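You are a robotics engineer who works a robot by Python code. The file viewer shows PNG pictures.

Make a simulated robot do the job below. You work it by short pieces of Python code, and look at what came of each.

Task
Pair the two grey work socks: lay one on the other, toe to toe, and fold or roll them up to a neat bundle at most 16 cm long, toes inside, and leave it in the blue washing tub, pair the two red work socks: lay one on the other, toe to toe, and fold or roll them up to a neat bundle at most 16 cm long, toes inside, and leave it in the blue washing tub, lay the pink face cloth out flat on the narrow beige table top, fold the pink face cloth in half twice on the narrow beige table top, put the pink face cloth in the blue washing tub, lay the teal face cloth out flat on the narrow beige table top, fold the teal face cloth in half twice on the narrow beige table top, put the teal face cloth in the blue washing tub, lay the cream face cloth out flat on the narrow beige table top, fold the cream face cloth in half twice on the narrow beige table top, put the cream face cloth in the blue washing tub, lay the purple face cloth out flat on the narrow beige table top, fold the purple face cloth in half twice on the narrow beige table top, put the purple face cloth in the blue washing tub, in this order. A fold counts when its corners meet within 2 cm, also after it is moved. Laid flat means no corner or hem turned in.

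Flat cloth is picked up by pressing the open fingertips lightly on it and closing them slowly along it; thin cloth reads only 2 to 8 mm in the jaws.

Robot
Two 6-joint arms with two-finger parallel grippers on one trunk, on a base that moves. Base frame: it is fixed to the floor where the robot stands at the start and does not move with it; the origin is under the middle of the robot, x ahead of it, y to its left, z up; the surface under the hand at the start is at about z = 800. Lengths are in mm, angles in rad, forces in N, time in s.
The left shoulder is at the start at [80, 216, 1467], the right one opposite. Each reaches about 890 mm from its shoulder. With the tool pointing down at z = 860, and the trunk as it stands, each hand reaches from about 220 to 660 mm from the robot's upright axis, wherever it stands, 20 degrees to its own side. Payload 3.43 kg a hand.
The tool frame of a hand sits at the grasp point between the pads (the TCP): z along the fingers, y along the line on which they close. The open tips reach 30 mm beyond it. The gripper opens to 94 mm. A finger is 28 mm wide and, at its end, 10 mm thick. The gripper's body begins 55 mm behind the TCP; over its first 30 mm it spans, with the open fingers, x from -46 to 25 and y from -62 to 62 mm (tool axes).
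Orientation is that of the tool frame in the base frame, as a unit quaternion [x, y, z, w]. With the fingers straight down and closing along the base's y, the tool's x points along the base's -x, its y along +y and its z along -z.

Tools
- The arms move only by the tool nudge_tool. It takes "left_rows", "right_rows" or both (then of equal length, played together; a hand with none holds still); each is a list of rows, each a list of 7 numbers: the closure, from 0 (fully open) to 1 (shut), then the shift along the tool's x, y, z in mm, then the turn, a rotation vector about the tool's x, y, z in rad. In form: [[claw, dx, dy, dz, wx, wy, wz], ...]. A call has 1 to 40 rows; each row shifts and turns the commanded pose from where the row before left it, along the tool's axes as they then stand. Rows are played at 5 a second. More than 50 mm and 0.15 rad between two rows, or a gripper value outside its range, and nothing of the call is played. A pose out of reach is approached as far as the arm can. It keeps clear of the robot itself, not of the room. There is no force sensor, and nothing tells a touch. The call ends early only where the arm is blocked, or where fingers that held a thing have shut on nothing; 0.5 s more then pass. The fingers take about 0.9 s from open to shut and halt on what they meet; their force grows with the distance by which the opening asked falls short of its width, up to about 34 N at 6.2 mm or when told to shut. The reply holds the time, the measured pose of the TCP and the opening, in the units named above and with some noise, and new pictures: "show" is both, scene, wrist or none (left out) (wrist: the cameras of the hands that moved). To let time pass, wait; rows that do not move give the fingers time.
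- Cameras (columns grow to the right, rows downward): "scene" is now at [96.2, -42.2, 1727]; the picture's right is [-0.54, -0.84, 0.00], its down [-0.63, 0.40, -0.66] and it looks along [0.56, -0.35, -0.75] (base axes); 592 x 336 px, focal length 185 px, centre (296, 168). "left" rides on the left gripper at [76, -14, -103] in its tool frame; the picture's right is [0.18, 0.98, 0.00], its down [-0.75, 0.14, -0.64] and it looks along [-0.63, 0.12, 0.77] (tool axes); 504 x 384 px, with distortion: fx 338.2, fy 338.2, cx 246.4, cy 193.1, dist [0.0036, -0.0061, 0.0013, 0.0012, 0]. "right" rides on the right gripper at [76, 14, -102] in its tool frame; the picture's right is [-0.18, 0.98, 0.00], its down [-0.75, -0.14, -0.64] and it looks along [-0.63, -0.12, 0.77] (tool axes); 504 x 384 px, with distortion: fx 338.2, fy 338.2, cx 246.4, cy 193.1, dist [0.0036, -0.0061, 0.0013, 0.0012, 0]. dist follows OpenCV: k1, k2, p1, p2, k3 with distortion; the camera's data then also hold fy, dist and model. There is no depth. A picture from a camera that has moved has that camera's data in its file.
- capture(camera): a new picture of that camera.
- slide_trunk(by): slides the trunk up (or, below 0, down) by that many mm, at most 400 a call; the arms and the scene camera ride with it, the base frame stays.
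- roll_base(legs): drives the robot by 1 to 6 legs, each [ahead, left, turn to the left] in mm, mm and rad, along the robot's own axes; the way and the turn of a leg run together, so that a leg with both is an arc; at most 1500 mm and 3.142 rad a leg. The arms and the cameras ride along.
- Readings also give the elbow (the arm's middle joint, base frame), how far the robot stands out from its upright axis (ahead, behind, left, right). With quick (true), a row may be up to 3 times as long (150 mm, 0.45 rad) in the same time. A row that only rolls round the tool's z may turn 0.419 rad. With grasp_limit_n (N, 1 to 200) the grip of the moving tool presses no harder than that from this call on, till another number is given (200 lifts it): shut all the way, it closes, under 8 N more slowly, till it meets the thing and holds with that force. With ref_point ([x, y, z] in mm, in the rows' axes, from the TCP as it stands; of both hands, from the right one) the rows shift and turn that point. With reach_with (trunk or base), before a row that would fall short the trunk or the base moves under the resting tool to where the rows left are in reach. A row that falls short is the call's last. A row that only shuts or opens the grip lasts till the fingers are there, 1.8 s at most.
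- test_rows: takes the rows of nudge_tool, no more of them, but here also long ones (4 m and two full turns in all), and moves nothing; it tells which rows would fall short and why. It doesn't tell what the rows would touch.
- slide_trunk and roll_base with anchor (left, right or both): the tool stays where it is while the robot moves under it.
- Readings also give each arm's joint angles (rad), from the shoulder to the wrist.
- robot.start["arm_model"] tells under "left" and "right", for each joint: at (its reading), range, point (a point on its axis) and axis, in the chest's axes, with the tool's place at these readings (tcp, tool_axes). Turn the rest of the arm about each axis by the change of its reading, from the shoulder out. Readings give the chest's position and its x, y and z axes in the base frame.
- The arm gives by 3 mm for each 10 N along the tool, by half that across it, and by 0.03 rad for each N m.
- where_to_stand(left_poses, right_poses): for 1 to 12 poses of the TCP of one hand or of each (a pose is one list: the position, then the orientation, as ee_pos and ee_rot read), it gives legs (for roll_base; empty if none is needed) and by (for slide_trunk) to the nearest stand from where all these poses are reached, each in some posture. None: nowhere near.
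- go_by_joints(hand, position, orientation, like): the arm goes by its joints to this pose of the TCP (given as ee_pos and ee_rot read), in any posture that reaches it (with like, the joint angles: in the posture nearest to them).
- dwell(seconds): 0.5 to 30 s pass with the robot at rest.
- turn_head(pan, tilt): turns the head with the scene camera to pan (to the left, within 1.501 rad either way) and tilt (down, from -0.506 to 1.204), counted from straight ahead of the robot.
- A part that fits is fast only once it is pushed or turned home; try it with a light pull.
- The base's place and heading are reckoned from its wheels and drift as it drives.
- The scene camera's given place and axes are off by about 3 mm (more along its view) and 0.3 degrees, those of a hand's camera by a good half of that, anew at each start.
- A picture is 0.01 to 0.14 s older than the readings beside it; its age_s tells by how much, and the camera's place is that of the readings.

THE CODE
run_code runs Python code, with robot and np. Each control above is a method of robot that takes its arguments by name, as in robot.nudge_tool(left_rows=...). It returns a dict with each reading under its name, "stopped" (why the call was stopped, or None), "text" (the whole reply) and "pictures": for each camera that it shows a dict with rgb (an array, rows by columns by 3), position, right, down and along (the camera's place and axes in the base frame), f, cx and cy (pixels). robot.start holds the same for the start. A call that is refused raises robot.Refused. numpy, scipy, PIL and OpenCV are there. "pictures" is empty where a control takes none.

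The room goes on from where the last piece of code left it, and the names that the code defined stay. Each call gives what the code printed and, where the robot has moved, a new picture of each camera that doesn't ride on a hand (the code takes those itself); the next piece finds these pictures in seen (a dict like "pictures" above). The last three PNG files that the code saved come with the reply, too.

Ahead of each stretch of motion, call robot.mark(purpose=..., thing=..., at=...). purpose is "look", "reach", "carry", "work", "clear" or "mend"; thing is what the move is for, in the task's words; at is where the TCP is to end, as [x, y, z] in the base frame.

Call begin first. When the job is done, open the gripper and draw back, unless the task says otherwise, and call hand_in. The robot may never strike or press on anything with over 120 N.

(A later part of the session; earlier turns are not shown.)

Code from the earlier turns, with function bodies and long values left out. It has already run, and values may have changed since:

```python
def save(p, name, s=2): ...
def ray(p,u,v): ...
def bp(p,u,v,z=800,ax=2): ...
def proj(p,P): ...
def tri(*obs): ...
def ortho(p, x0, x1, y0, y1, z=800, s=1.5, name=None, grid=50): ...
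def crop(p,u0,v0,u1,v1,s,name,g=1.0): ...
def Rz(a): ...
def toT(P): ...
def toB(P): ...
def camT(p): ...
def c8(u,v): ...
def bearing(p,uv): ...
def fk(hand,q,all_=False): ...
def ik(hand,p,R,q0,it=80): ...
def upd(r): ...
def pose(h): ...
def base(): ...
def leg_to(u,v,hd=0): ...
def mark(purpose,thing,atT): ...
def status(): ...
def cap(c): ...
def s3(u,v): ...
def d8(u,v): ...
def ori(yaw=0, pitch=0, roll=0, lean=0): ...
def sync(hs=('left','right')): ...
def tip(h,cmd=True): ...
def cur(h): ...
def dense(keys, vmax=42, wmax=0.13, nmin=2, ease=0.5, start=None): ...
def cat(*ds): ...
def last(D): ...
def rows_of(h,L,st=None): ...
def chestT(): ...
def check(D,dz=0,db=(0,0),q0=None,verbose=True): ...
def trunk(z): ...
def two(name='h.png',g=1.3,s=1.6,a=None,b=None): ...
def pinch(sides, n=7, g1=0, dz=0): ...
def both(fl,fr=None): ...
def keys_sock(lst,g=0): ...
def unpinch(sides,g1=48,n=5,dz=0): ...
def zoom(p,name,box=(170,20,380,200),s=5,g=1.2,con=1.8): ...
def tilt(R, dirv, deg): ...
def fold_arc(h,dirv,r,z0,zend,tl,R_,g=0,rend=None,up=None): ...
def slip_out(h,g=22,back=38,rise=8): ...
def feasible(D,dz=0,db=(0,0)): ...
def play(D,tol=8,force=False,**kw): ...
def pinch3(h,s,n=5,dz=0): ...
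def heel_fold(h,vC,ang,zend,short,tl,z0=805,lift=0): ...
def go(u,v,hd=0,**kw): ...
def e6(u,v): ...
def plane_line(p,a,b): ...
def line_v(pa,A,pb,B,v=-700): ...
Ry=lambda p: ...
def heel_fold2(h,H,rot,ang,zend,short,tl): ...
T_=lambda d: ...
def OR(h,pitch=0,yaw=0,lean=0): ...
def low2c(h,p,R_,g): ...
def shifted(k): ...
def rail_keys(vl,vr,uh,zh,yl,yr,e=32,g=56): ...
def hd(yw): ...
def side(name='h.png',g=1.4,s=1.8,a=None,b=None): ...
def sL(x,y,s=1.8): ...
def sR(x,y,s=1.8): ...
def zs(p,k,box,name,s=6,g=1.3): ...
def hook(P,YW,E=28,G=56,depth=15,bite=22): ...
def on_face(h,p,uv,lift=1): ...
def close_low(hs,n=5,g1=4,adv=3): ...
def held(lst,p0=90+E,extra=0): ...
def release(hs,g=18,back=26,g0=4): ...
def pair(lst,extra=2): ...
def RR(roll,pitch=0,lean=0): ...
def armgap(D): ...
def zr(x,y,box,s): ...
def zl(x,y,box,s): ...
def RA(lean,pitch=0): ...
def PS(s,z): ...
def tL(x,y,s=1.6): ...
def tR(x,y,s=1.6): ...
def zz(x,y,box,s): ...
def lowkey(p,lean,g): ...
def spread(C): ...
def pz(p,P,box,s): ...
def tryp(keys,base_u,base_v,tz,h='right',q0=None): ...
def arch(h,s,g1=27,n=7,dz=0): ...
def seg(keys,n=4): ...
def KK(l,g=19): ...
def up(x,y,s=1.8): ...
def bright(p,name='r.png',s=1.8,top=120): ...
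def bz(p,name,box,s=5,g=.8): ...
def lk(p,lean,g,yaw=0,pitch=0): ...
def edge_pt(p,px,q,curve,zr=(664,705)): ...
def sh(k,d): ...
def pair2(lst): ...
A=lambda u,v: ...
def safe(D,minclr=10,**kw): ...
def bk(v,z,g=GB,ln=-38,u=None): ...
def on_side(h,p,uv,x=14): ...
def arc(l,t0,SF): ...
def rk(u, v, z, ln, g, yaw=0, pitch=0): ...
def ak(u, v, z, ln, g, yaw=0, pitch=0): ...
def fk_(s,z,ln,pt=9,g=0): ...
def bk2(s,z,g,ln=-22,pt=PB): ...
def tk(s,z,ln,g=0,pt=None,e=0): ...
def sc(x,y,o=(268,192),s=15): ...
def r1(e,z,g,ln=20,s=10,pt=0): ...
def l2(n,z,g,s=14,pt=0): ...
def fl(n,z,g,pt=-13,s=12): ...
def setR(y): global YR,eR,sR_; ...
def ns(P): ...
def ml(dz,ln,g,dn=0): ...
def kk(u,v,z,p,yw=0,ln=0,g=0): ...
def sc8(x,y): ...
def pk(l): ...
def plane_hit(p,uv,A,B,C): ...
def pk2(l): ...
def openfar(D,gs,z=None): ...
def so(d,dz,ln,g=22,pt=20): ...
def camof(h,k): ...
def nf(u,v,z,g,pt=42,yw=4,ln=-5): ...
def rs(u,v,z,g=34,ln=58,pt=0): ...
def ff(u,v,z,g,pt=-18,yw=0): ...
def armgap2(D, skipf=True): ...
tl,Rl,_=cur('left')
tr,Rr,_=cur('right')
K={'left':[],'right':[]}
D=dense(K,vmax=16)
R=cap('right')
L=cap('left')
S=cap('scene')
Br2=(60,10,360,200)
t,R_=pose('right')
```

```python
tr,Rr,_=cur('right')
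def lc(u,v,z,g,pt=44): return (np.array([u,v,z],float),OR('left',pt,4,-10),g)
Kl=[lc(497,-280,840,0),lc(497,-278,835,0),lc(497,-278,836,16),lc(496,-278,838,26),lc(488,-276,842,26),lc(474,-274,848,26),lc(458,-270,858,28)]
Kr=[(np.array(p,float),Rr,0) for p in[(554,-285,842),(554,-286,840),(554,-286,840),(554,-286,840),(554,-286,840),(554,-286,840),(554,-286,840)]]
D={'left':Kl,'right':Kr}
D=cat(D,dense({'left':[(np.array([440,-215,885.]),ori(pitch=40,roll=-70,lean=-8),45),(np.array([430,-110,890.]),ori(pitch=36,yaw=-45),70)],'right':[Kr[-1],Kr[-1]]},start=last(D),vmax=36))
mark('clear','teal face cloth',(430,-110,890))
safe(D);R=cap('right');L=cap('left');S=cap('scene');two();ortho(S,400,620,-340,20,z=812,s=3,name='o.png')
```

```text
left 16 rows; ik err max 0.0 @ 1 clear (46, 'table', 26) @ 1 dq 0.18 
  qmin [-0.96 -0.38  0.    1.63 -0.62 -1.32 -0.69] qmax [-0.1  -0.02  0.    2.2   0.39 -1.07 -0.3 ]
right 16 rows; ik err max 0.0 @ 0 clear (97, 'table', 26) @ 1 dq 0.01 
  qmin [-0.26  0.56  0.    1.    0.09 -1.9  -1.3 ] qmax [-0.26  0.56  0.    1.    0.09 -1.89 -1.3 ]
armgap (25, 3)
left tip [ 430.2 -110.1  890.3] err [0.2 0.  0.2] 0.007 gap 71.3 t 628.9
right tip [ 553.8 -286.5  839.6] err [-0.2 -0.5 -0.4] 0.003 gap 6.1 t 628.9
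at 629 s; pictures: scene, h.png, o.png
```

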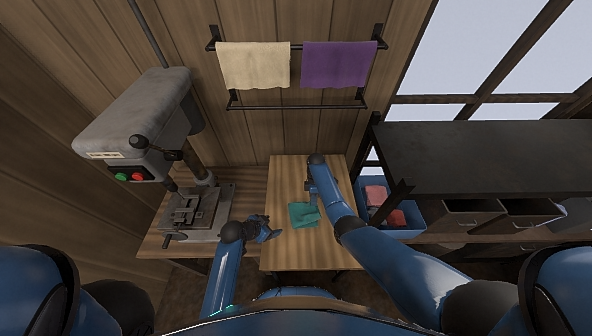

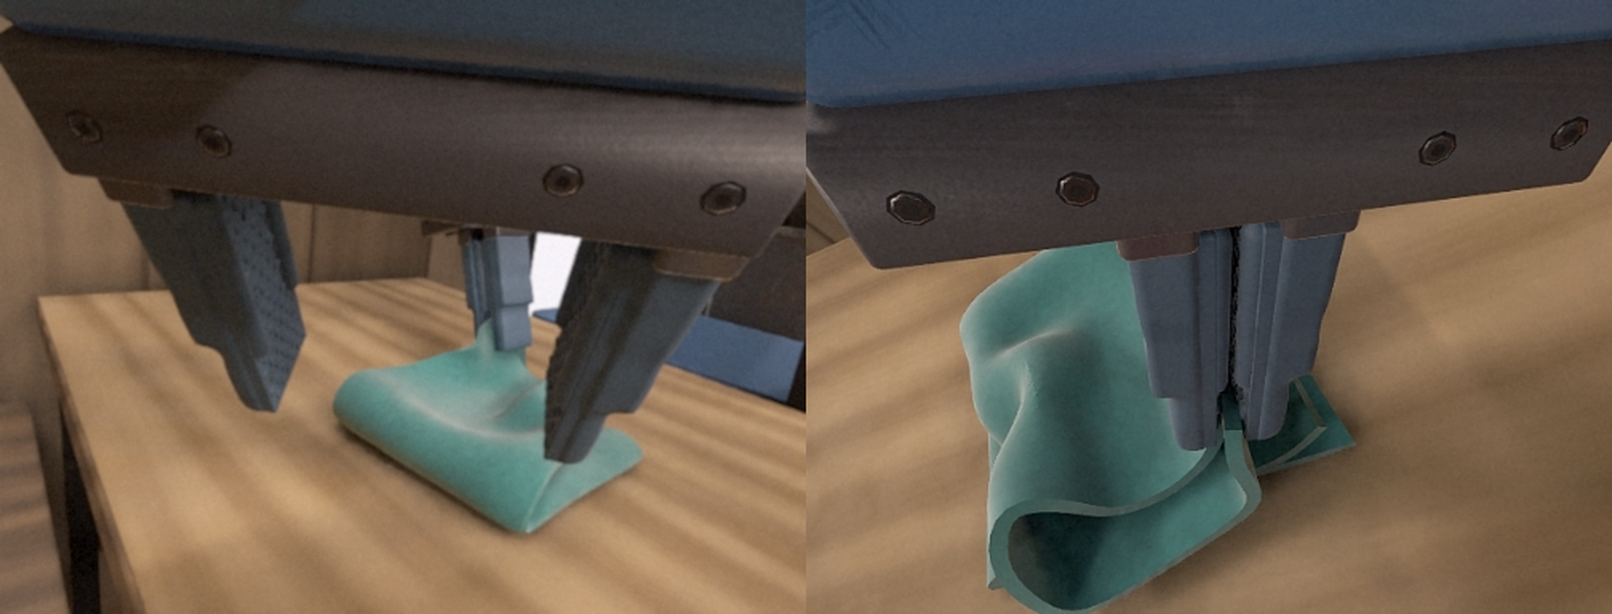

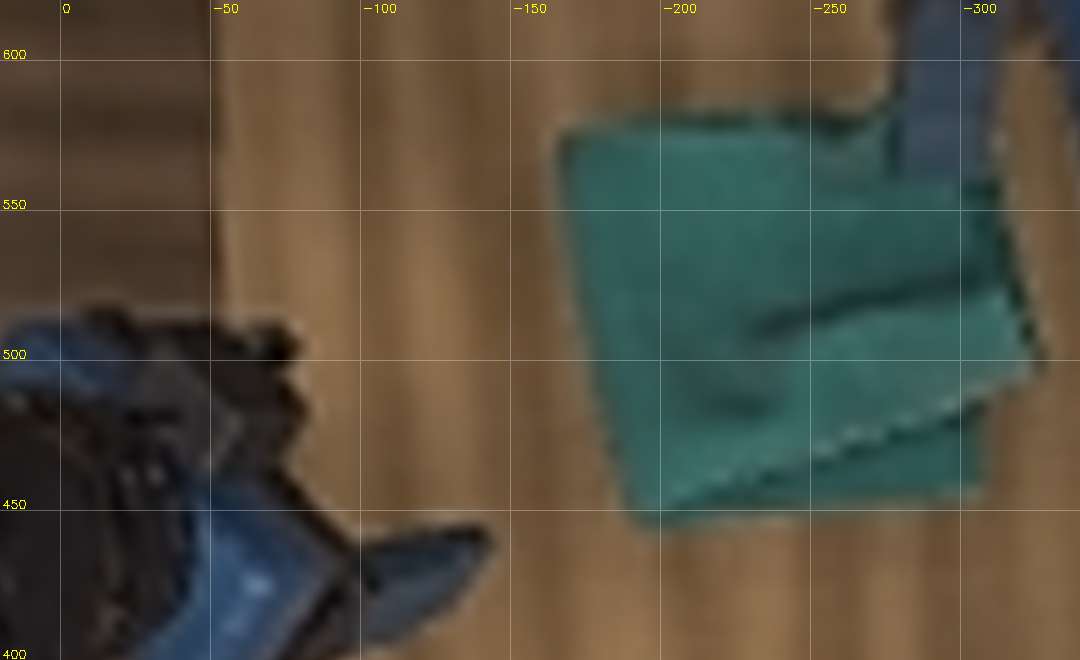

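```python
def sco(u,v,z0=812): return tuple(proj(S,[u,v,z0])[0])
print('near rim',tri((S,*sco(494,-326)),(R,*tR(992,560))))
print('top rim',tri((S,*sco(516,-318)),(R,*tR(1050,503))))
print('crease near end',tri((S,*sco(446,-190)),(L,*tL(524,530))),'far end',tri((S,*sco(575,-164)),(L,*tL(336,400))))
for yw,ln,pt in((5,-12,48),(10,-12,48),(10,-16,52)):
    k=nf(468,-300,825,48,pt,yw,ln);print(yw,ln,pt,armgap({'left':[k],'right':[cur('right')]}),armgap({'left':[nf(488,-297,823,8,pt,yw,ln)],'right':[cur('right')]}));check({'left':[k]})
```

```text
near rim (array([ 483.41543727, -317.28385517,  841.69714802]), [array([-1. , -0.4]), array([  4.7, -12.9])])
top rim (array([ 503.27694249, -309.16178066,  845.93932648]), [array([-1. , -0.5]), array([  4.6, -12.6])])
crease near end (array([ 444.89387389, -190.68103224,  809.9824642 ]), [array([0.2, 0.4]), array([2.2, 1.8])]) far end (array([ 567.96165499, -166.22281214,  821.91997848]), [array([0.3, 0.3]), array([2.2, 1.1])])
5 -12 48 (33, 0) (37, 0)
left 1 rows; ik err max 0.0 @ 0 clear (46, 'table', 26) @ 0 dq 0 
  qmin [-0.97 -0.02  0.    1.61 -0.72 -1.08 -0.23] qmax [-0.97 -0.02  0.    1.61 -0.72 -1.08 -0.23]
10 -12 48 (34, 0) (38, 0)
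left 1 rows; ik err max 0.0 @ 0 clear (46, 'table', 26) @ 0 dq 0 
  qmin [-1.    0.01  0.    1.58 -0.76 -1.15 -0.14] qmax [-1.    0.01  0.    1.58 -0.76 -1.15 -0.14]
10 -16 52 (38, 0) (39, 0)
left 1 rows; ik err max 0.0 @ 0 clear (38, 'table', 26) @ 0 dq 0 
  qmin [-1.02 -0.02  0.    1.57 -0.86 -1.09 -0.  ] qmax [-1.02 -0.02  0.    1.57 -0.86 -1.09 -0.  ]
at 629 s; pictures: none, as the robot has not moved
```

```python
Kp=[(np.array([440,-205,888.]),ori(pitch=42,roll=-68,lean=-8),62),nf(442,-282,846,52,46,8,-12),nf(462,-297,828,50,44,12,-10)]
D=dense({'left':Kp},vmax=[38,32,16],wmax=.14)
mark('mend','teal face cloth',Kp[-1][0])
safe(D);R=cap('right');L=cap('left');two()
```

```text
left 11 rows; ik err max 0.0 @ 3 clear (57, 'table', 26) @ 10 dq 0.2 
  qmin [-1.   -0.4   0.    1.61 -0.7  -1.27 -0.64] qmax [-0.18  0.02  0.    2.2   0.3  -1.15 -0.2 ]
armgap (22, 10)
left tip [ 478.8 -290.7  845.5] err [-0.2 -0.3  0.3] 0.007 gap 49.3 t 631.9
at 632 s; pictures: scene, h.png
```

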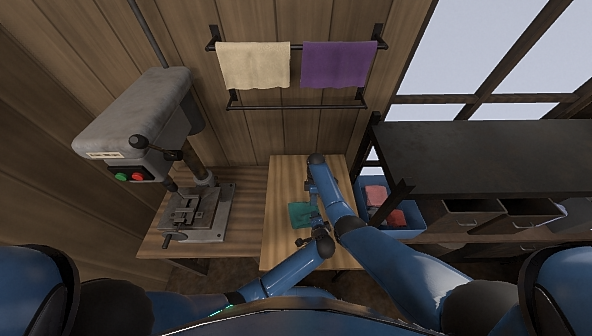

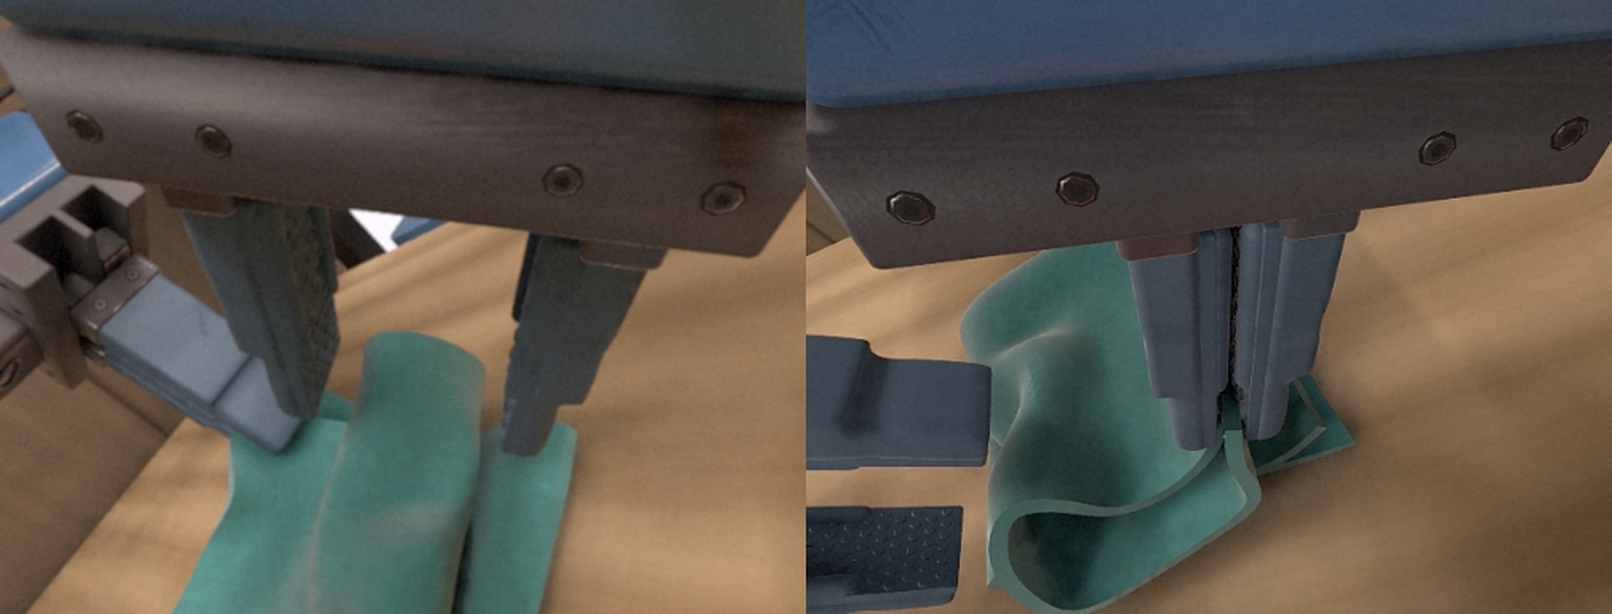

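```python
D=dense({'left':[nf(474,-296,824.5,48,46,12,-10),nf(484,-295,823,40,46,12,-10)]},vmax=12)
Ls=[nf(488,-294,822.5,28,46,12,-10),nf(490,-294,822.5,16,46,12,-10),nf(491,-294,822.5,7,46,12,-10)];Ls+=[(Ls[-1][0],Ls[-1][1],0)]*2
safe(cat(D,{'left':Ls}))
R=cap('right');L=cap('left');two()
```

```text
left 8 rows; ik err max 0.0 @ 3 clear (33, 'table', 26) @ 5 dq 0.02 
  qmin [-0.98  0.03  0.    1.49 -0.75 -1.22 -0.18] qmax [-0.96  0.06  0.    1.58 -0.72 -1.16 -0.14]
armgap (20, 2)
left tip [ 493.6 -293.7  825.2] err [ 0.2 -0.6  0.1] 0.006 gap 7.6 t 638.8
at 639 s; pictures: scene, h.png
```

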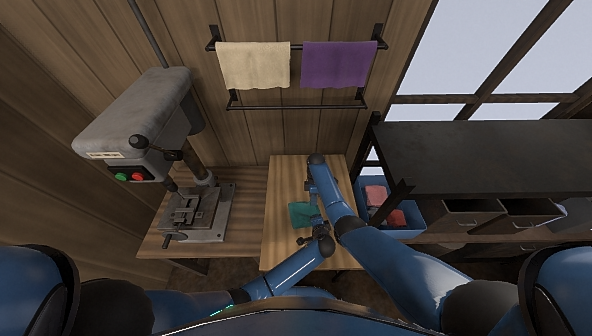

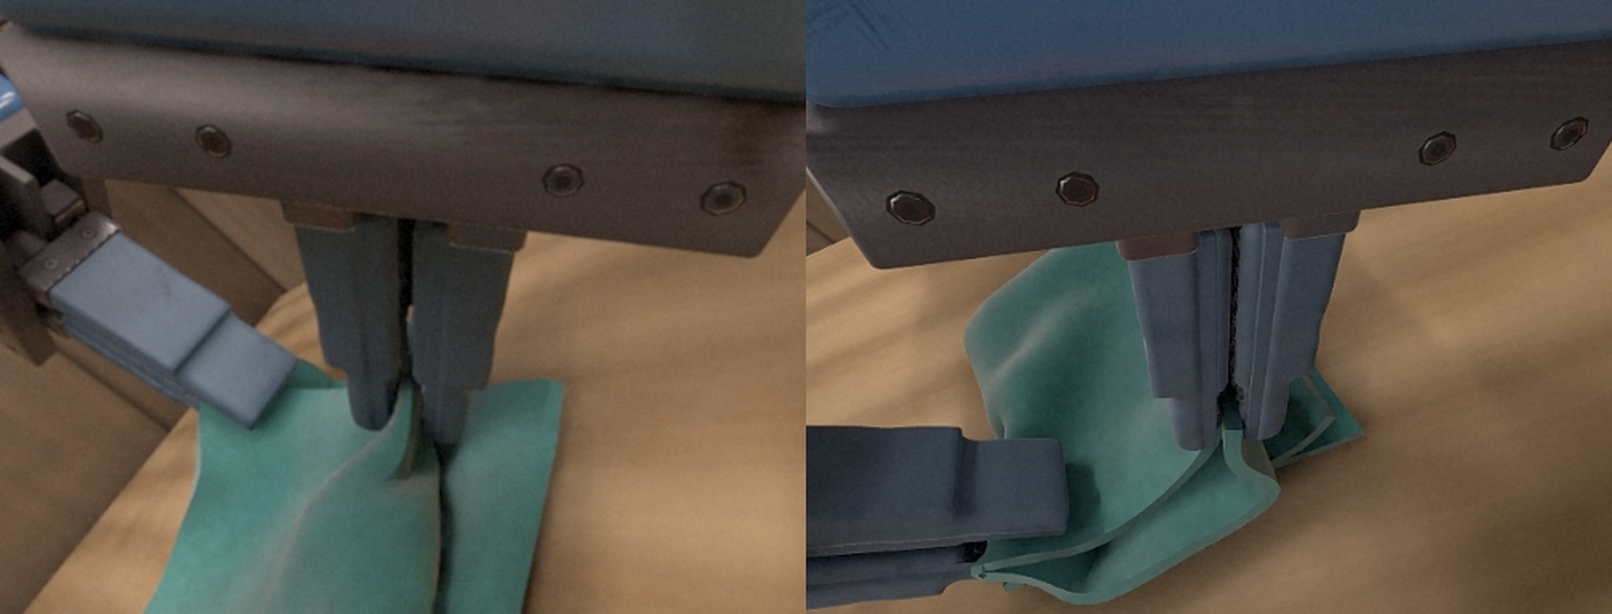

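```python
D=dense({'left':[(np.array([492,-286,832.]),OR('left',46,9,-10),0),(np.array([488,-270,831.]),OR('left',46,1,-8),0)],'right':[(np.array([552,-288,839.]),Rr,0),(np.array([548,-290,836.]),Rr,0)]},vmax=7)
safe(D);R=cap('right');L=cap('left');S=cap('scene');two();ortho(S,400,620,-340,20,z=812,s=3,name='o.png')
```

```text
left 6 rows; ik err max 0.0 @ 4 clear (36, 'table', 26) @ 0 dq 0.07 
  qmin [-0.97 -0.06  0.    1.51 -0.74 -1.16 -0.42] qmax [-0.9   0.05  0.    1.65 -0.64 -1.04 -0.16]
right 6 rows; ik err max 0.0 @ 0 clear (93, 'table', 20) @ 4 dq 0.01 
  qmin [-0.26  0.53  0.    1.    0.09 -1.9  -1.31] qmax [-0.25  0.56  0.    1.03  0.09 -1.89 -1.3 ]
armgap (35, 2)
left tip [ 488.3 -270.   831.6] err [0.2 0.  0.6] 0.005 gap 7.6 t 640.5
right tip [ 547.3 -290.6  835.2] err [-0.8 -0.7 -0.8] 0.003 gap 6.1 t 640.5
at 641 s; pictures: scene, h.png, o.png
```

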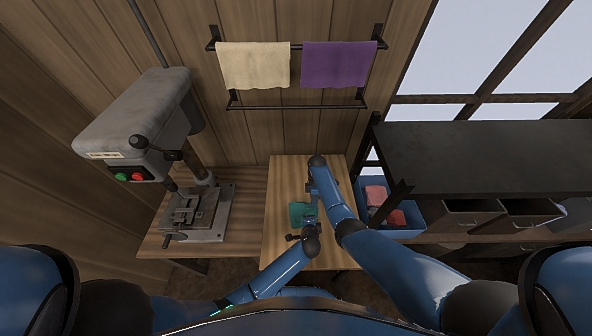

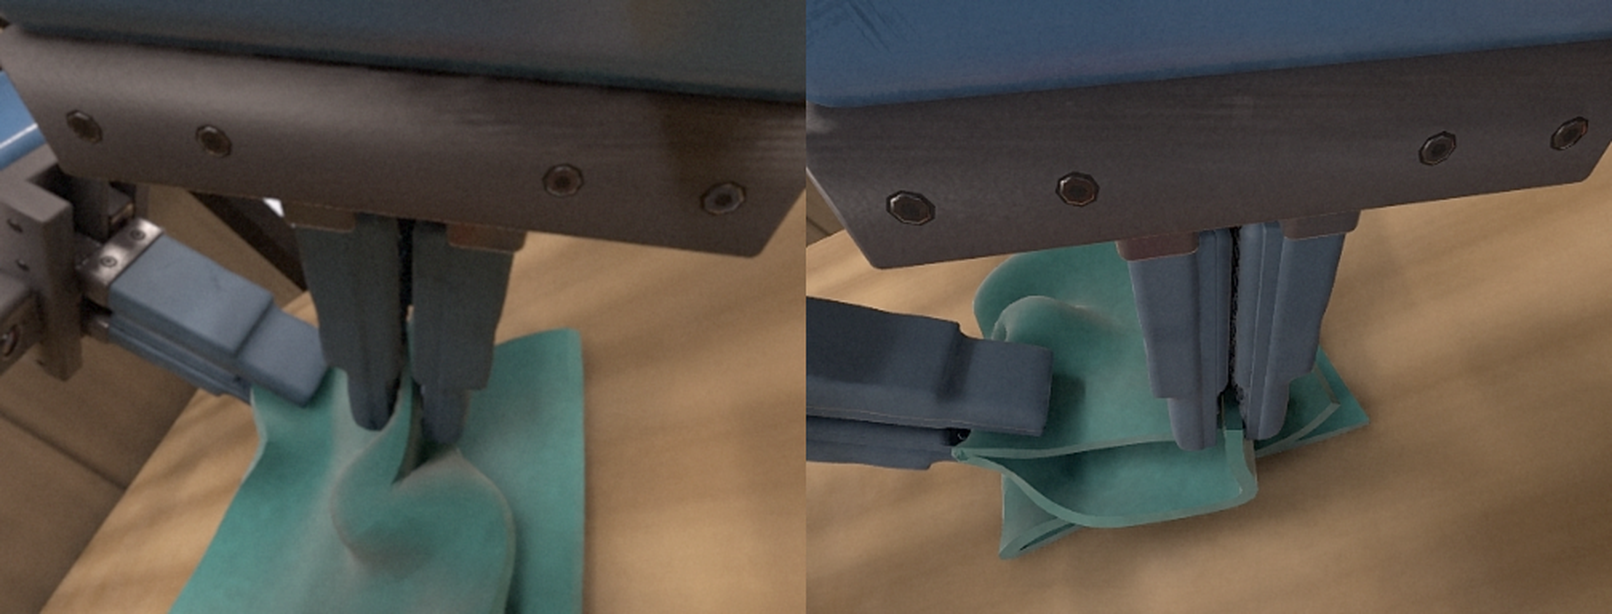

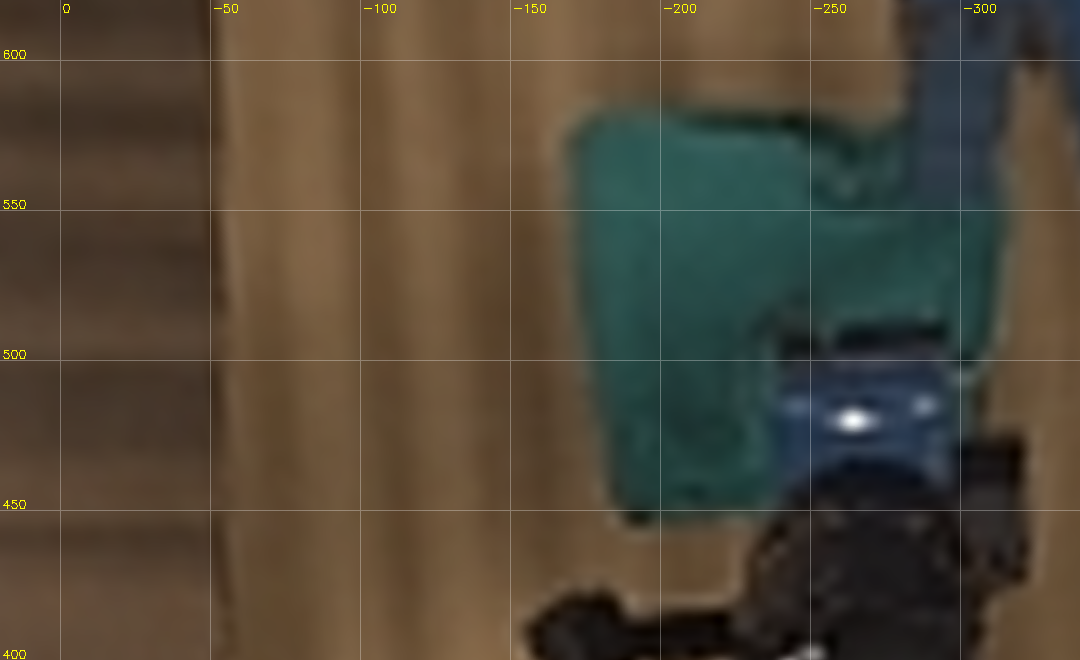

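```python
def lc(u,v,z,g,pt=46,yw=1,ln=-8): return (np.array([u,v,z],float),OR('left',pt,yw,ln),g)
Kl=[lc(488,-272,832,18),lc(486,-274,835,28),lc(476,-274,840,30),lc(462,-270,850,30)]
D={'left':Kl}
D=cat(D,dense({'left':[lc(456,-240,866,20,38,0,-8),lc(466,-208,852,0,26,0,-6)]},start=last(D),vmax=24))
mark('mend','teal face cloth',(466,-208,852))
safe(D);R=cap('right');L=cap('left');S=cap('scene');two();ortho(S,400,620,-340,20,z=812,s=3,name='o.png')
```

```text
left 9 rows; ik err max 0.0 @ 1 clear (41, 'table', 26) @ 0 dq 0.13 
  qmin [-0.96 -0.15  0.    1.64 -0.65 -1.38 -0.89] qmax [-0.66 -0.06  0.    1.93 -0.2  -1.04 -0.4 ]
armgap (31, 1)
left tip [ 466.  -208.5  852.3] err [-0.2 -0.4  0.2] 0.006 gap 0.0 t 642.9
at 643 s; pictures: scene, h.png, o.png
```

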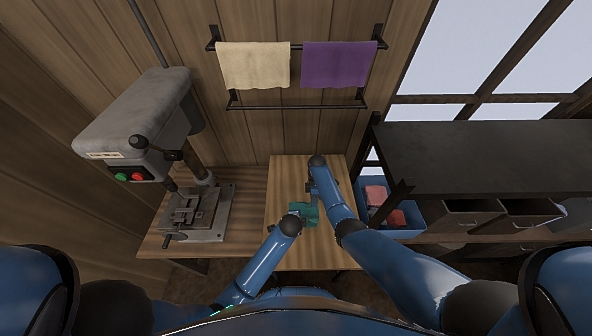

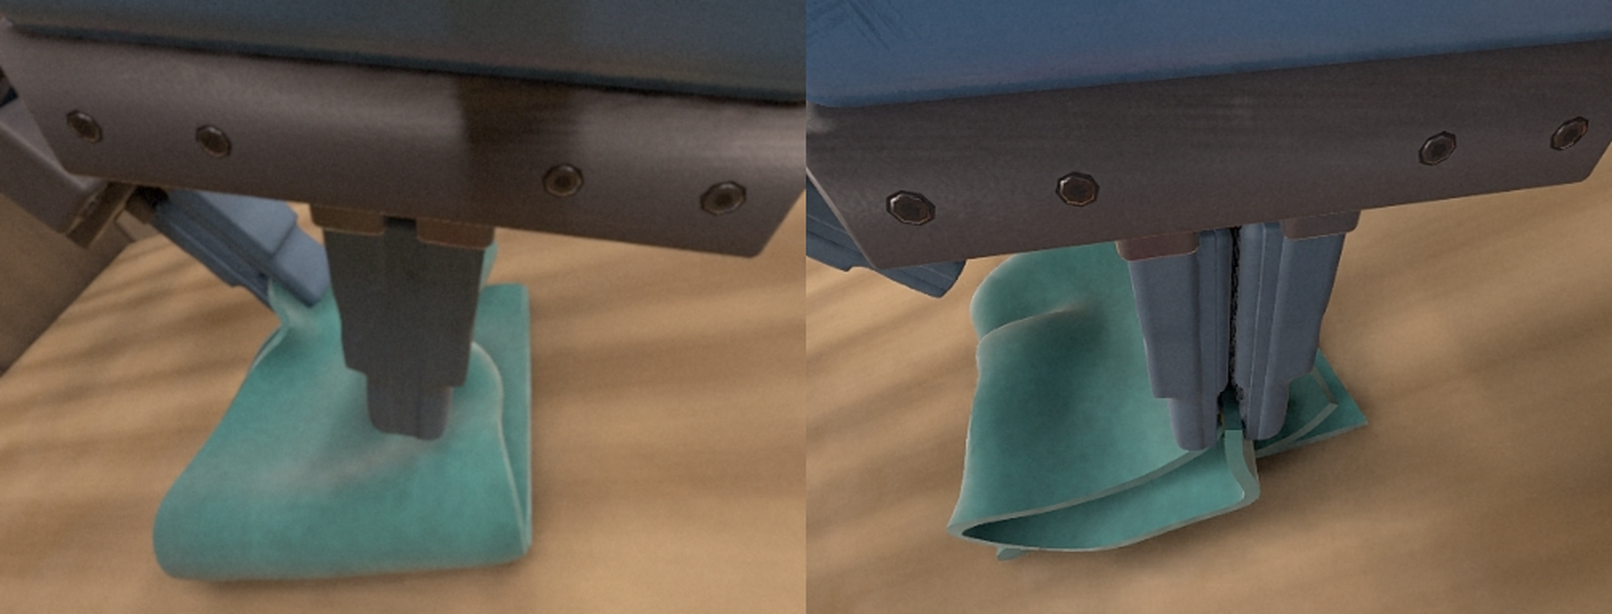

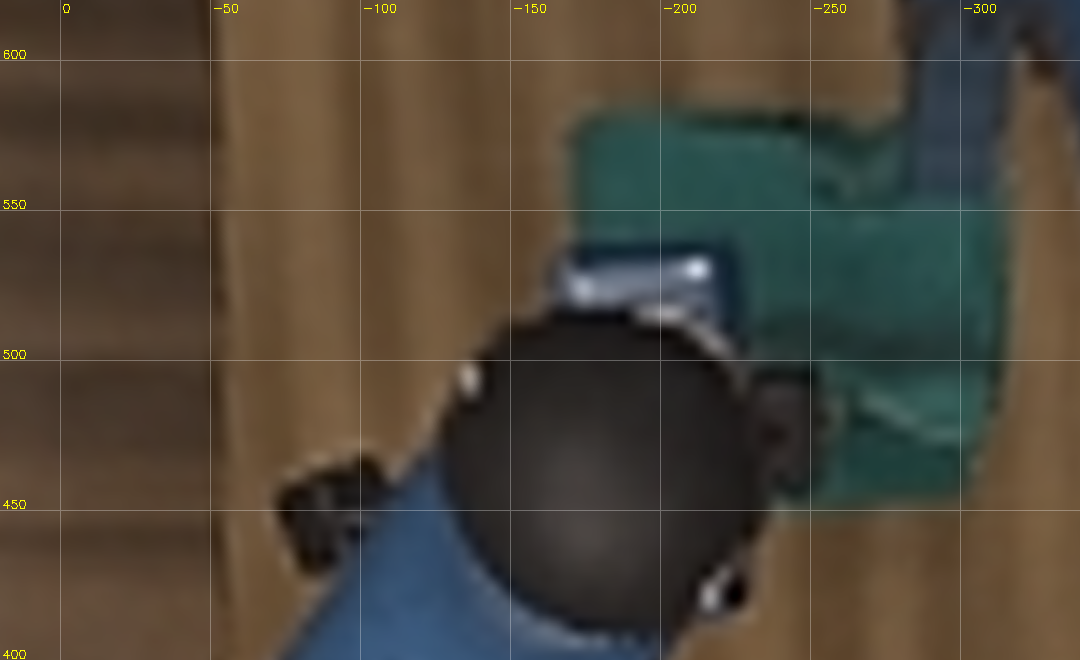

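```python
print('crease',[bp(L,*tL(*q),z).round(1) for q,z in(((522,558),806),((350,574),808),((175,578),810))])
print('low tube',[bp(L,*tL(*q),806).round(1) for q in((531,500),(528,288))])
print('1',bp(R,*tR(1367,423),804).round(1),'2',bp(R,*tR(1335,404),815).round(1),'low tube end',bp(R,*tR(1000,557),805).round(1))
print('top tube end',tri((S,*sco(472,-302)),(R,*tR(950,526))))
print('kink',tri((L,*tL(478,345)),(R,*tR(980,345))))
```

```text
crease [array([ 446.3, -185.2,  806. ]), array([ 500.7, -176.8,  808. ]), array([ 573.8, -170.2,  810. ])]
low tube [array([ 445.1, -202.9,  806. ]), array([ 453.9, -303.4,  806. ])]
1 [ 584.9 -298.9  804. ] 2 [ 578.  -294.9  815. ] low tube end [ 457.1 -303.7  805. ]
top tube end (array([ 462.40185515, -300.67933617,  834.48113956]), [array([0.3, 0.1]), array([-1.3,  3.2])])
kink (array([ 461.18852839, -239.90628559,  834.9287871 ]), [array([ 6.7, -5.3]), array([ 6.8, -5.2])])
at 643 s; pictures: none, as the robot has not moved
```

```python
Dr=dense({'right':[(np.array([555,-287,830.]),Rr,0),(np.array([557,-285,825.]),Rr,0)]},vmax=6)
t,R_,_=Dr['right'][-1]
Lr=Dr['right']+[ff(t[0]+3+(g-6)*.94,t[1],824+.04*g,g,-20) for g in(14,24,34,44)]+[ff(604,-285,830,48,-20),ff(606,-286,840,50,-19),ff(606,-288,850,52,-17)]
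Dl=dense({'left':[(np.array([462,-165,872.]),ori(pitch=32,roll=-70,lean=-4),30),(np.array([452,-105,872.]),ori(pitch=40,yaw=-52),66)]},vmax=30,nmin=len(Lr))
Ll=Dl['left']+[Dl['left'][-1]]*(len(Lr)-len(Dl['left']));Lr+=[Lr[-1]]*(len(Ll)-len(Lr))
mark('clear','teal face cloth',Lr[-1][0])
safe({'left':Ll,'right':Lr});R=cap('right');L=cap('left');S=cap('scene');two();ortho(S,400,620,-340,20,z=812,s=3,name='o.png');Br2=(60,0,360,190);bz(R,'r.png',Br2,5,g=.9)
```

```text
left 11 rows; ik err max 0.0 @ 8 clear (98, 'table', 26) @ 0 dq 0.2 
  qmin [-0.66 -0.33  0.    1.93 -0.27 -1.37 -0.95] qmax [ 0.02 -0.12  0.    2.11  0.56 -1.2  -0.54]
right 11 rows; ik err max 0.0 @ 4 clear (82, 'table', 26) @ 3 dq 0.12 
  qmin [-0.26  0.54  0.    0.78  0.07 -1.89 -1.32] qmax [-0.25  0.68  0.    1.    0.09 -1.8  -1.31]
armgap (51, 0)
left tip [ 452.7 -105.1  872.1] err [0.7 0.  0. ] 0.007 gap 67.0 t 645.9
right tip [ 580.7 -288.6  856.7] err [-0.5 -0.7 -0.9] 0.003 gap 51.8 t 645.9
at 646 s; pictures: scene, h.png, o.png, r.png
```

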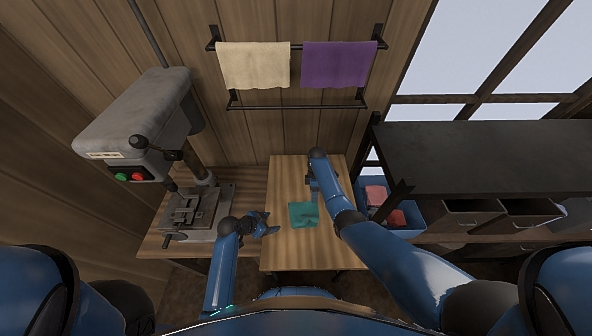

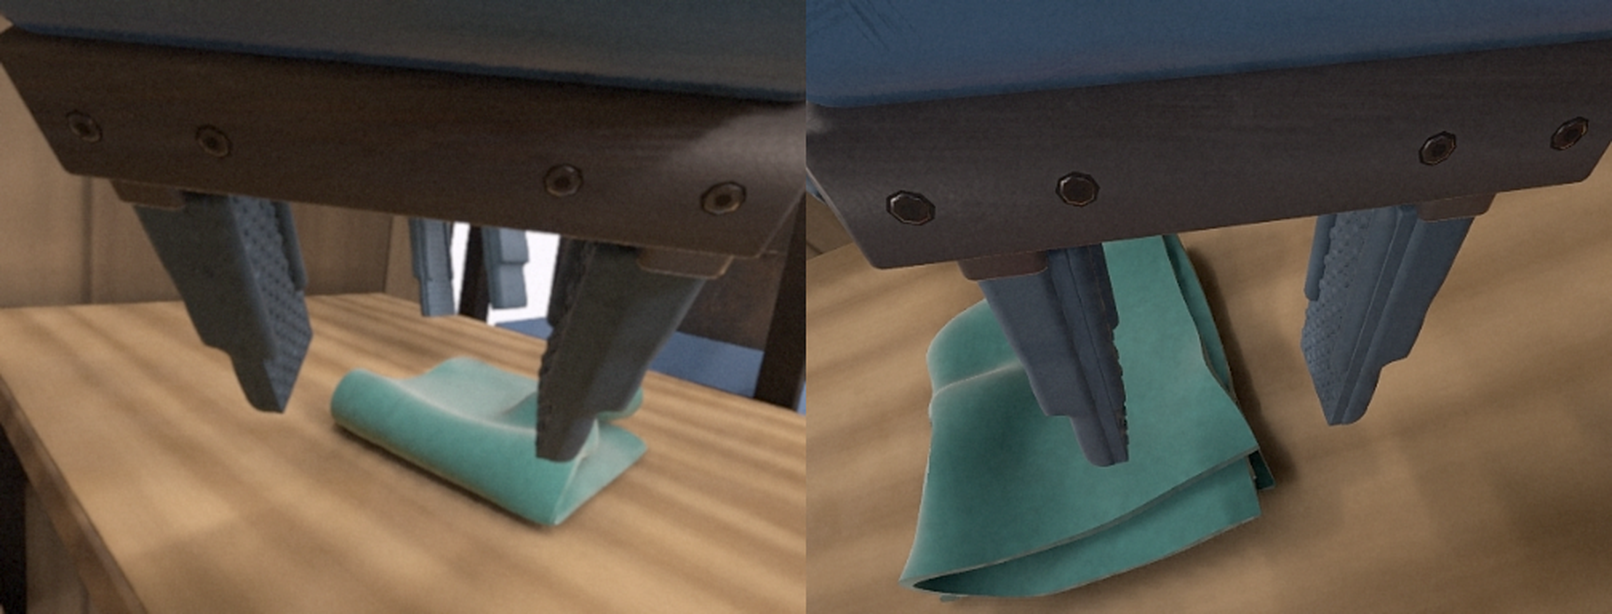

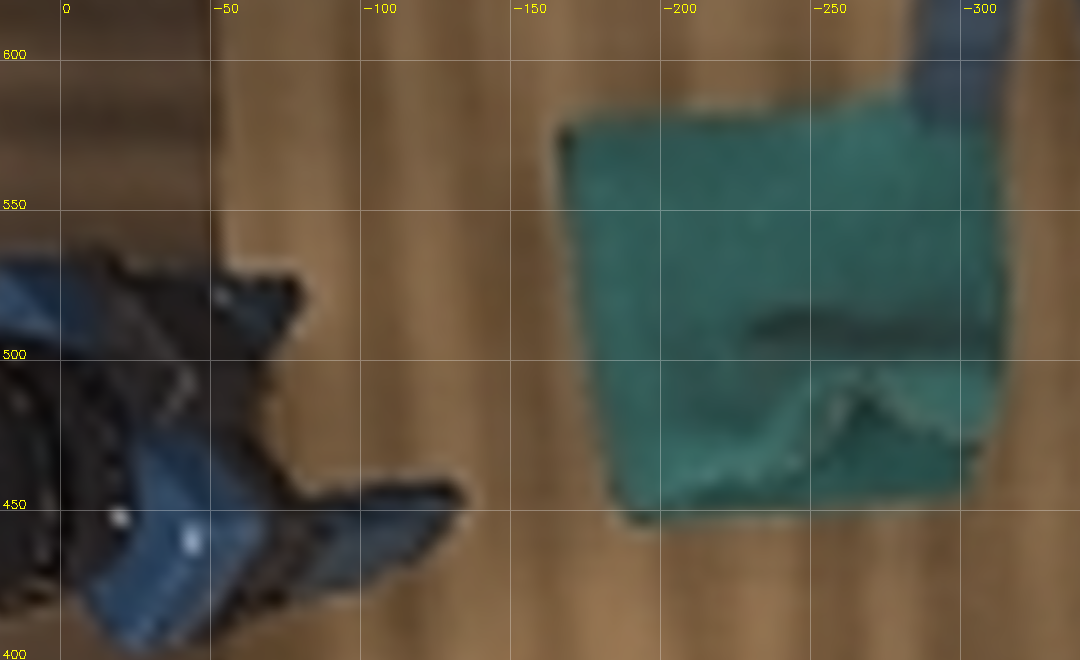

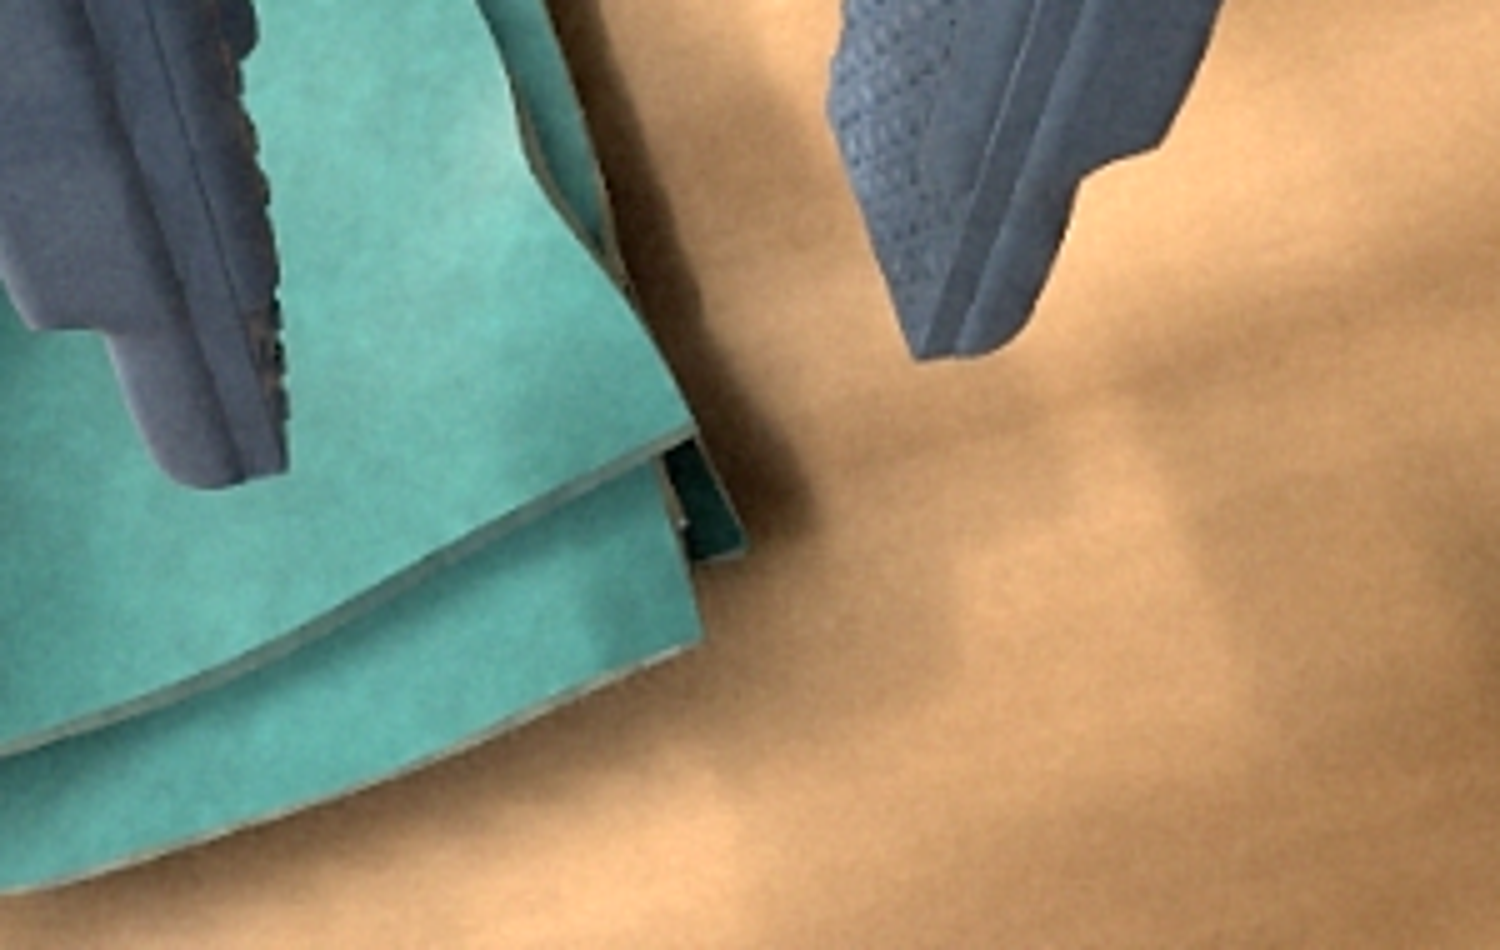

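```python
Ra=R;La=L
bz(L,'l.png',(140,120,310,190),9,g=.9)
for nm,q,zs_ in(('4',(693,428),(818,821,824,827)),('3',(702,637),(812,815,818,821)),('2',(685,523),(811,814)),('1',(745,550),(804,))):
    print(nm,[(bp(R,*zz(*q,Br2,5),z).round(1).tolist(),pz(L,bp(R,*zz(*q,Br2,5),z),(140,120,310,190),9).tolist()) for z in zs_])
```

```text
4 [([583.7, -289.8, 818.0], [845.0, 328.0]), ([584.1, -291.1, 821.0], [853.0, 303.0]), ([584.4, -292.5, 824.0], [860.0, 278.0]), ([584.8, -293.8, 827.0], [868.0, 253.0])]
3 [([578.5, -309.1, 812.0], [966.0, 365.0]), ([579.0, -310.0, 815.0], [971.0, 341.0]), ([579.4, -311.0, 818.0], [976.0, 317.0]), ([579.9, -311.9, 821.0], [981.0, 293.0])]
2 [([579.4, -296.7, 811.0], [899.0, 384.0]), ([579.8, -297.9, 814.0], [905.0, 359.0])]
1 [([584.1, -298.8, 804.0], [874.0, 423.0])]
at 646 s; pictures: l.png
```

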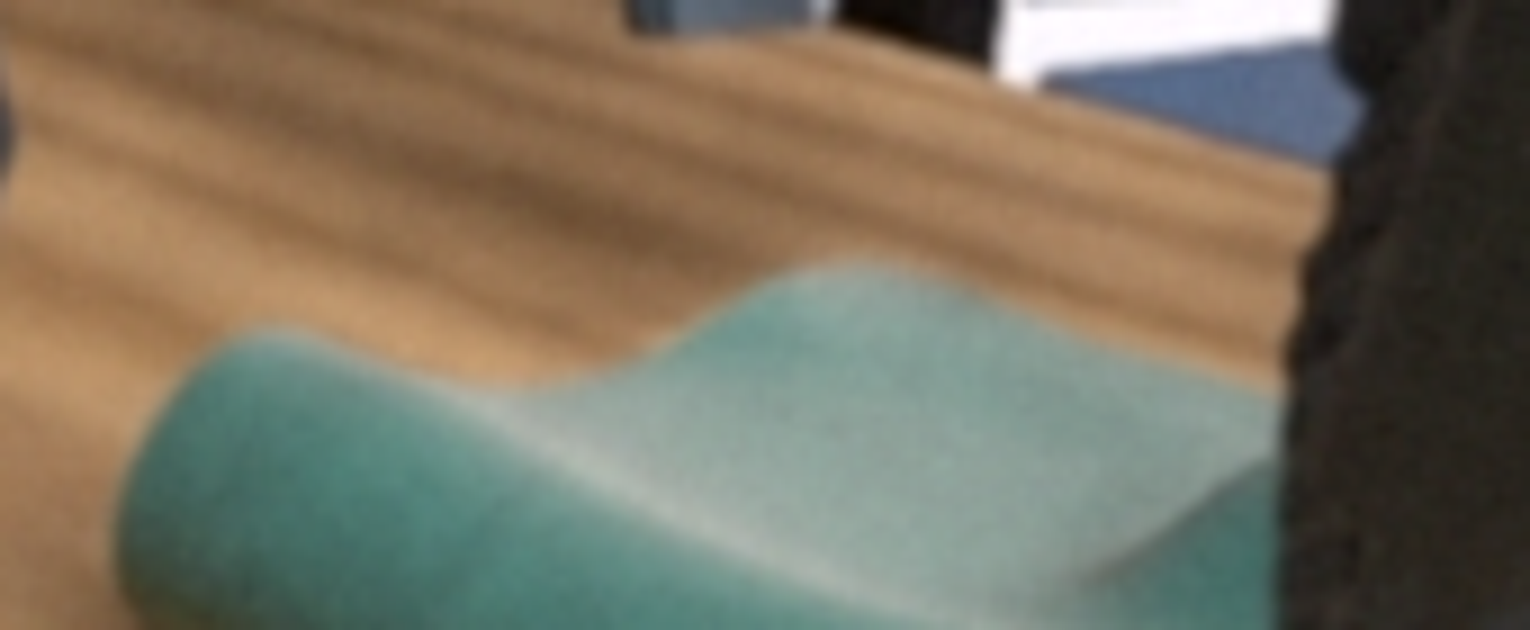

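```python
K={'right':[(np.array([560,-318,862.]),ori(pitch=0,roll=72,lean=6),64),(np.array([525,-338,848.]),ori(pitch=16,roll=48,lean=14),80)]}
D=dense(K,vmax=30,wmax=.13)
c2=camof('right',K['right'][-1]);print(((np.array([503,383])-proj(c2,[[584,-291,821],[579,-310,816],[584,-299,804]]))*1.8).round())
mark('reach','teal face cloth',K['right'][-1][0])
safe(D);R=cap('right');bright(R);Br3=(170,100,340,220);bz(R,'z.png',Br3,8,g=.9)
```

```text
[[453. 375.]
 [487. 408.]
 [471. 419.]]
right 9 rows; ik err max 0.0 @ 1 clear (76, 'post', 16) @ 8 dq 0.18 
  qmin [-0.24 -0.01  0.    1.1   0.08 -1.88 -1.28] qmax [-0.09  0.55  0.    1.82  0.21 -1.51 -0.7 ]
armgap (172, 8)
right tip [ 524.6 -338.9  847.5] err [-0.4 -1.2 -0.6] 0.008 gap 81.0 t 648.5
at 649 s; pictures: scene, r.png, z.png
```

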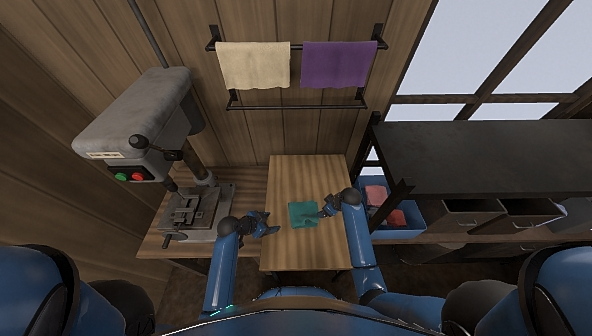

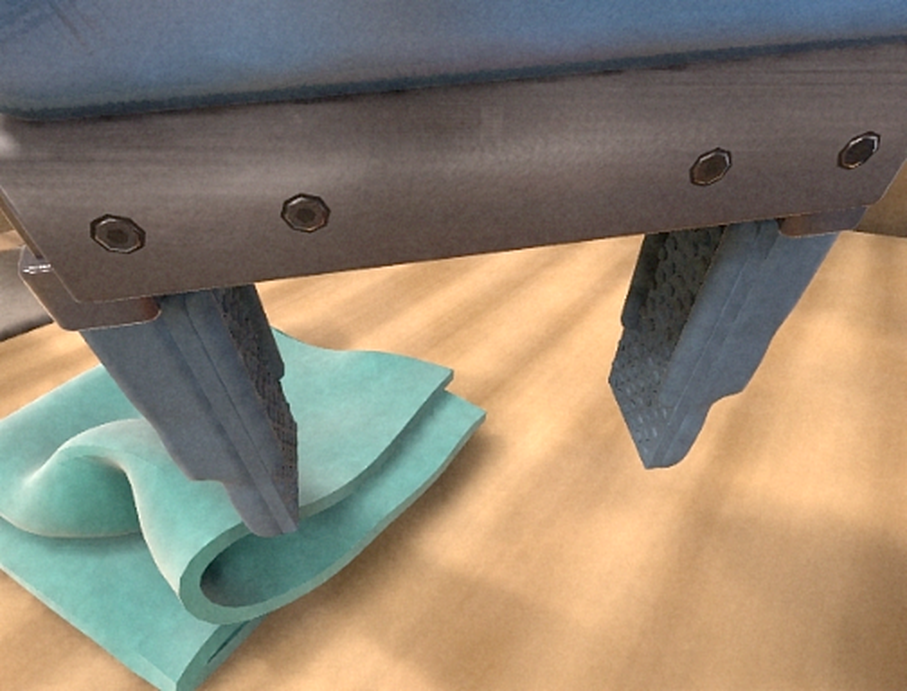

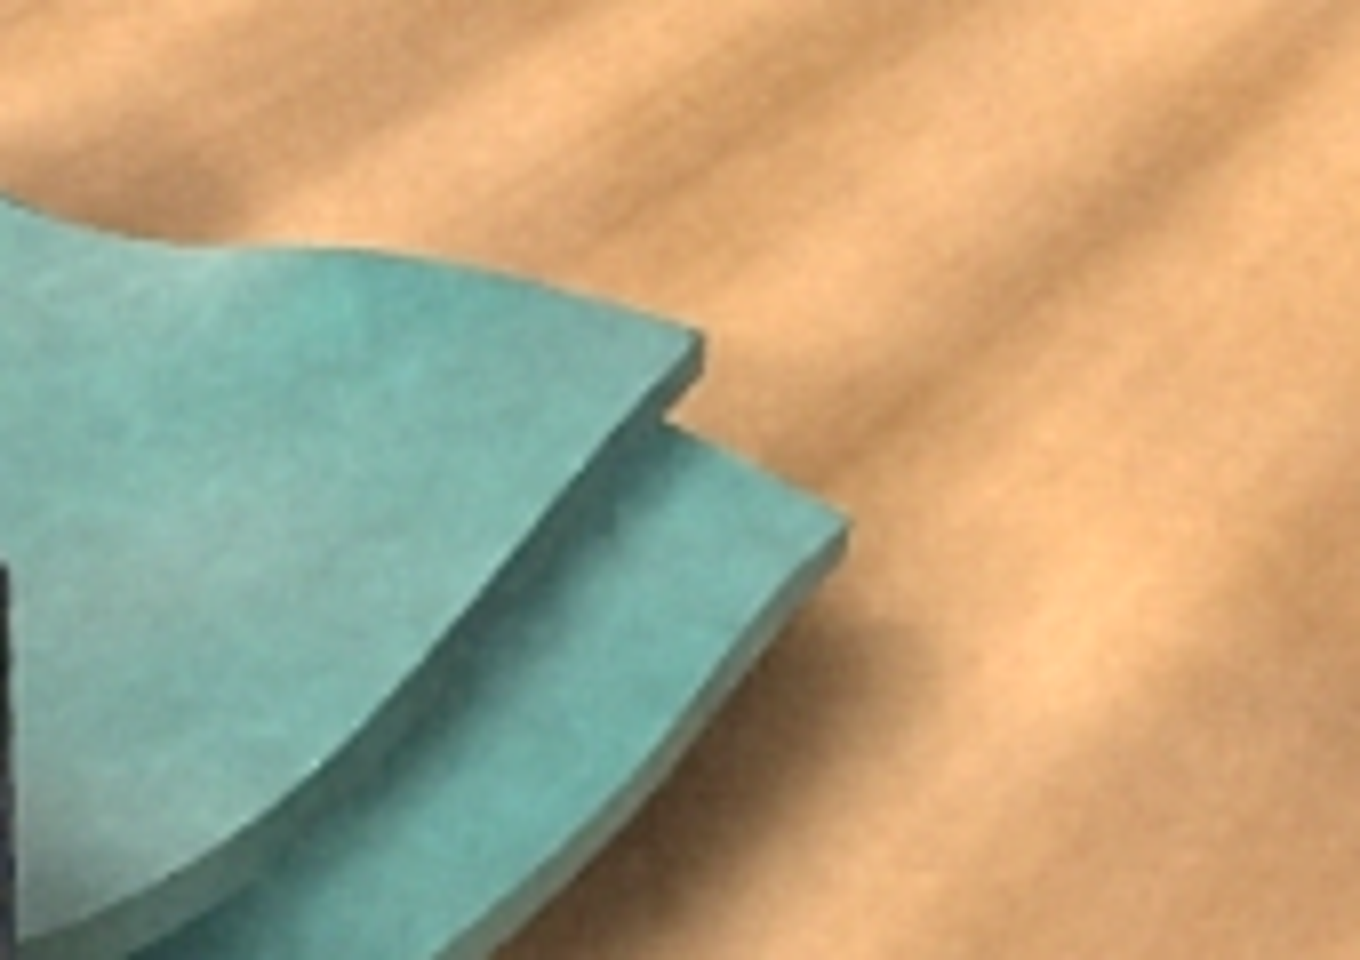

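```python
c4,e4=tri((Ra,*zz(692,424,Br2,5)),(R,*zz(703,331,Br3,8)));c3,e3=tri((Ra,*zz(702,637,Br2,5)),(R,*zz(850,520,Br3,8)));print(c4,e4,c3,e3)
spread([[584.1,-298.8,804],[579.5,-297,812],c3,c4])
```

```text
[ 584.30404233 -291.57843387  823.52237403] [array([0.2, 0.4]), array([-0.3, -0.1])] [ 578.85827375 -309.81557875  814.33774444] [array([-0.,  0.]), array([0., 0.])]
xy
 [[ 0.  5. 12.  7.]
 [ 5.  0. 13.  7.]
 [12. 13.  0. 19.]
 [ 7.  7. 19.  0.]] 
3d
 [[ 0.  9. 16. 21.]
 [ 9.  0. 13. 14.]
 [16. 13.  0. 21.]
 [21. 14. 21.  0.]]
at 649 s; pictures: none, as the robot has not moved
```

```python
def rc(u,v,z,g=0,pt=0,ln=0,rl=90): return (np.array([u,v,z],float),ori(pitch=pt,roll=rl,lean=ln),g)
D=dense({'right':[rc(552,-300,858,30,8,6,70),rc(568,-271,836),rc(568,-270,818.5)]},vmax=[30,24,8])
mark('work','teal face cloth',(566,-280,818))
safe(D);R=cap('right');Rc=R;Br4=(110,20,340,170);bz(R,'a.png',Br4,6,g=.9)
D=dense({'right':[rc(565,-280,818.5)]},vmax=3)
safe(D);R=cap('right');bz(R,'b.png',Br4,6,g=.9)
```

```text
right 12 rows; ik err max 0.0 @ 11 clear (84, 'post', 15) @ 0 dq 0.1 
  qmin [-0.32  0.01  0.    1.3  -0.   -1.72 -1.25] qmax [-0.11  0.36  0.    1.81  0.19 -1.53 -0.73]
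armgap (126, 11)
right tip [ 567.6 -270.6  818.1] err [-0.6 -0.7 -0.4] 0.004 gap 0.0 t 651.2
right 5 rows; ik err max 0.0 @ 2 clear (102, 'table', 30) @ 0 dq 0.01 
  qmin [-0.32  0.34  0.    1.3   0.   -1.66 -1.27] qmax [-0.31  0.36  0.    1.32  0.   -1.65 -1.25]
armgap (126, 0)
right tip [ 564.2 -280.4  818.3] err [-1.  -0.5 -0.2] 0.006 gap 0.0 t 652.4
at 652 s; pictures: scene, a.png, b.png
```

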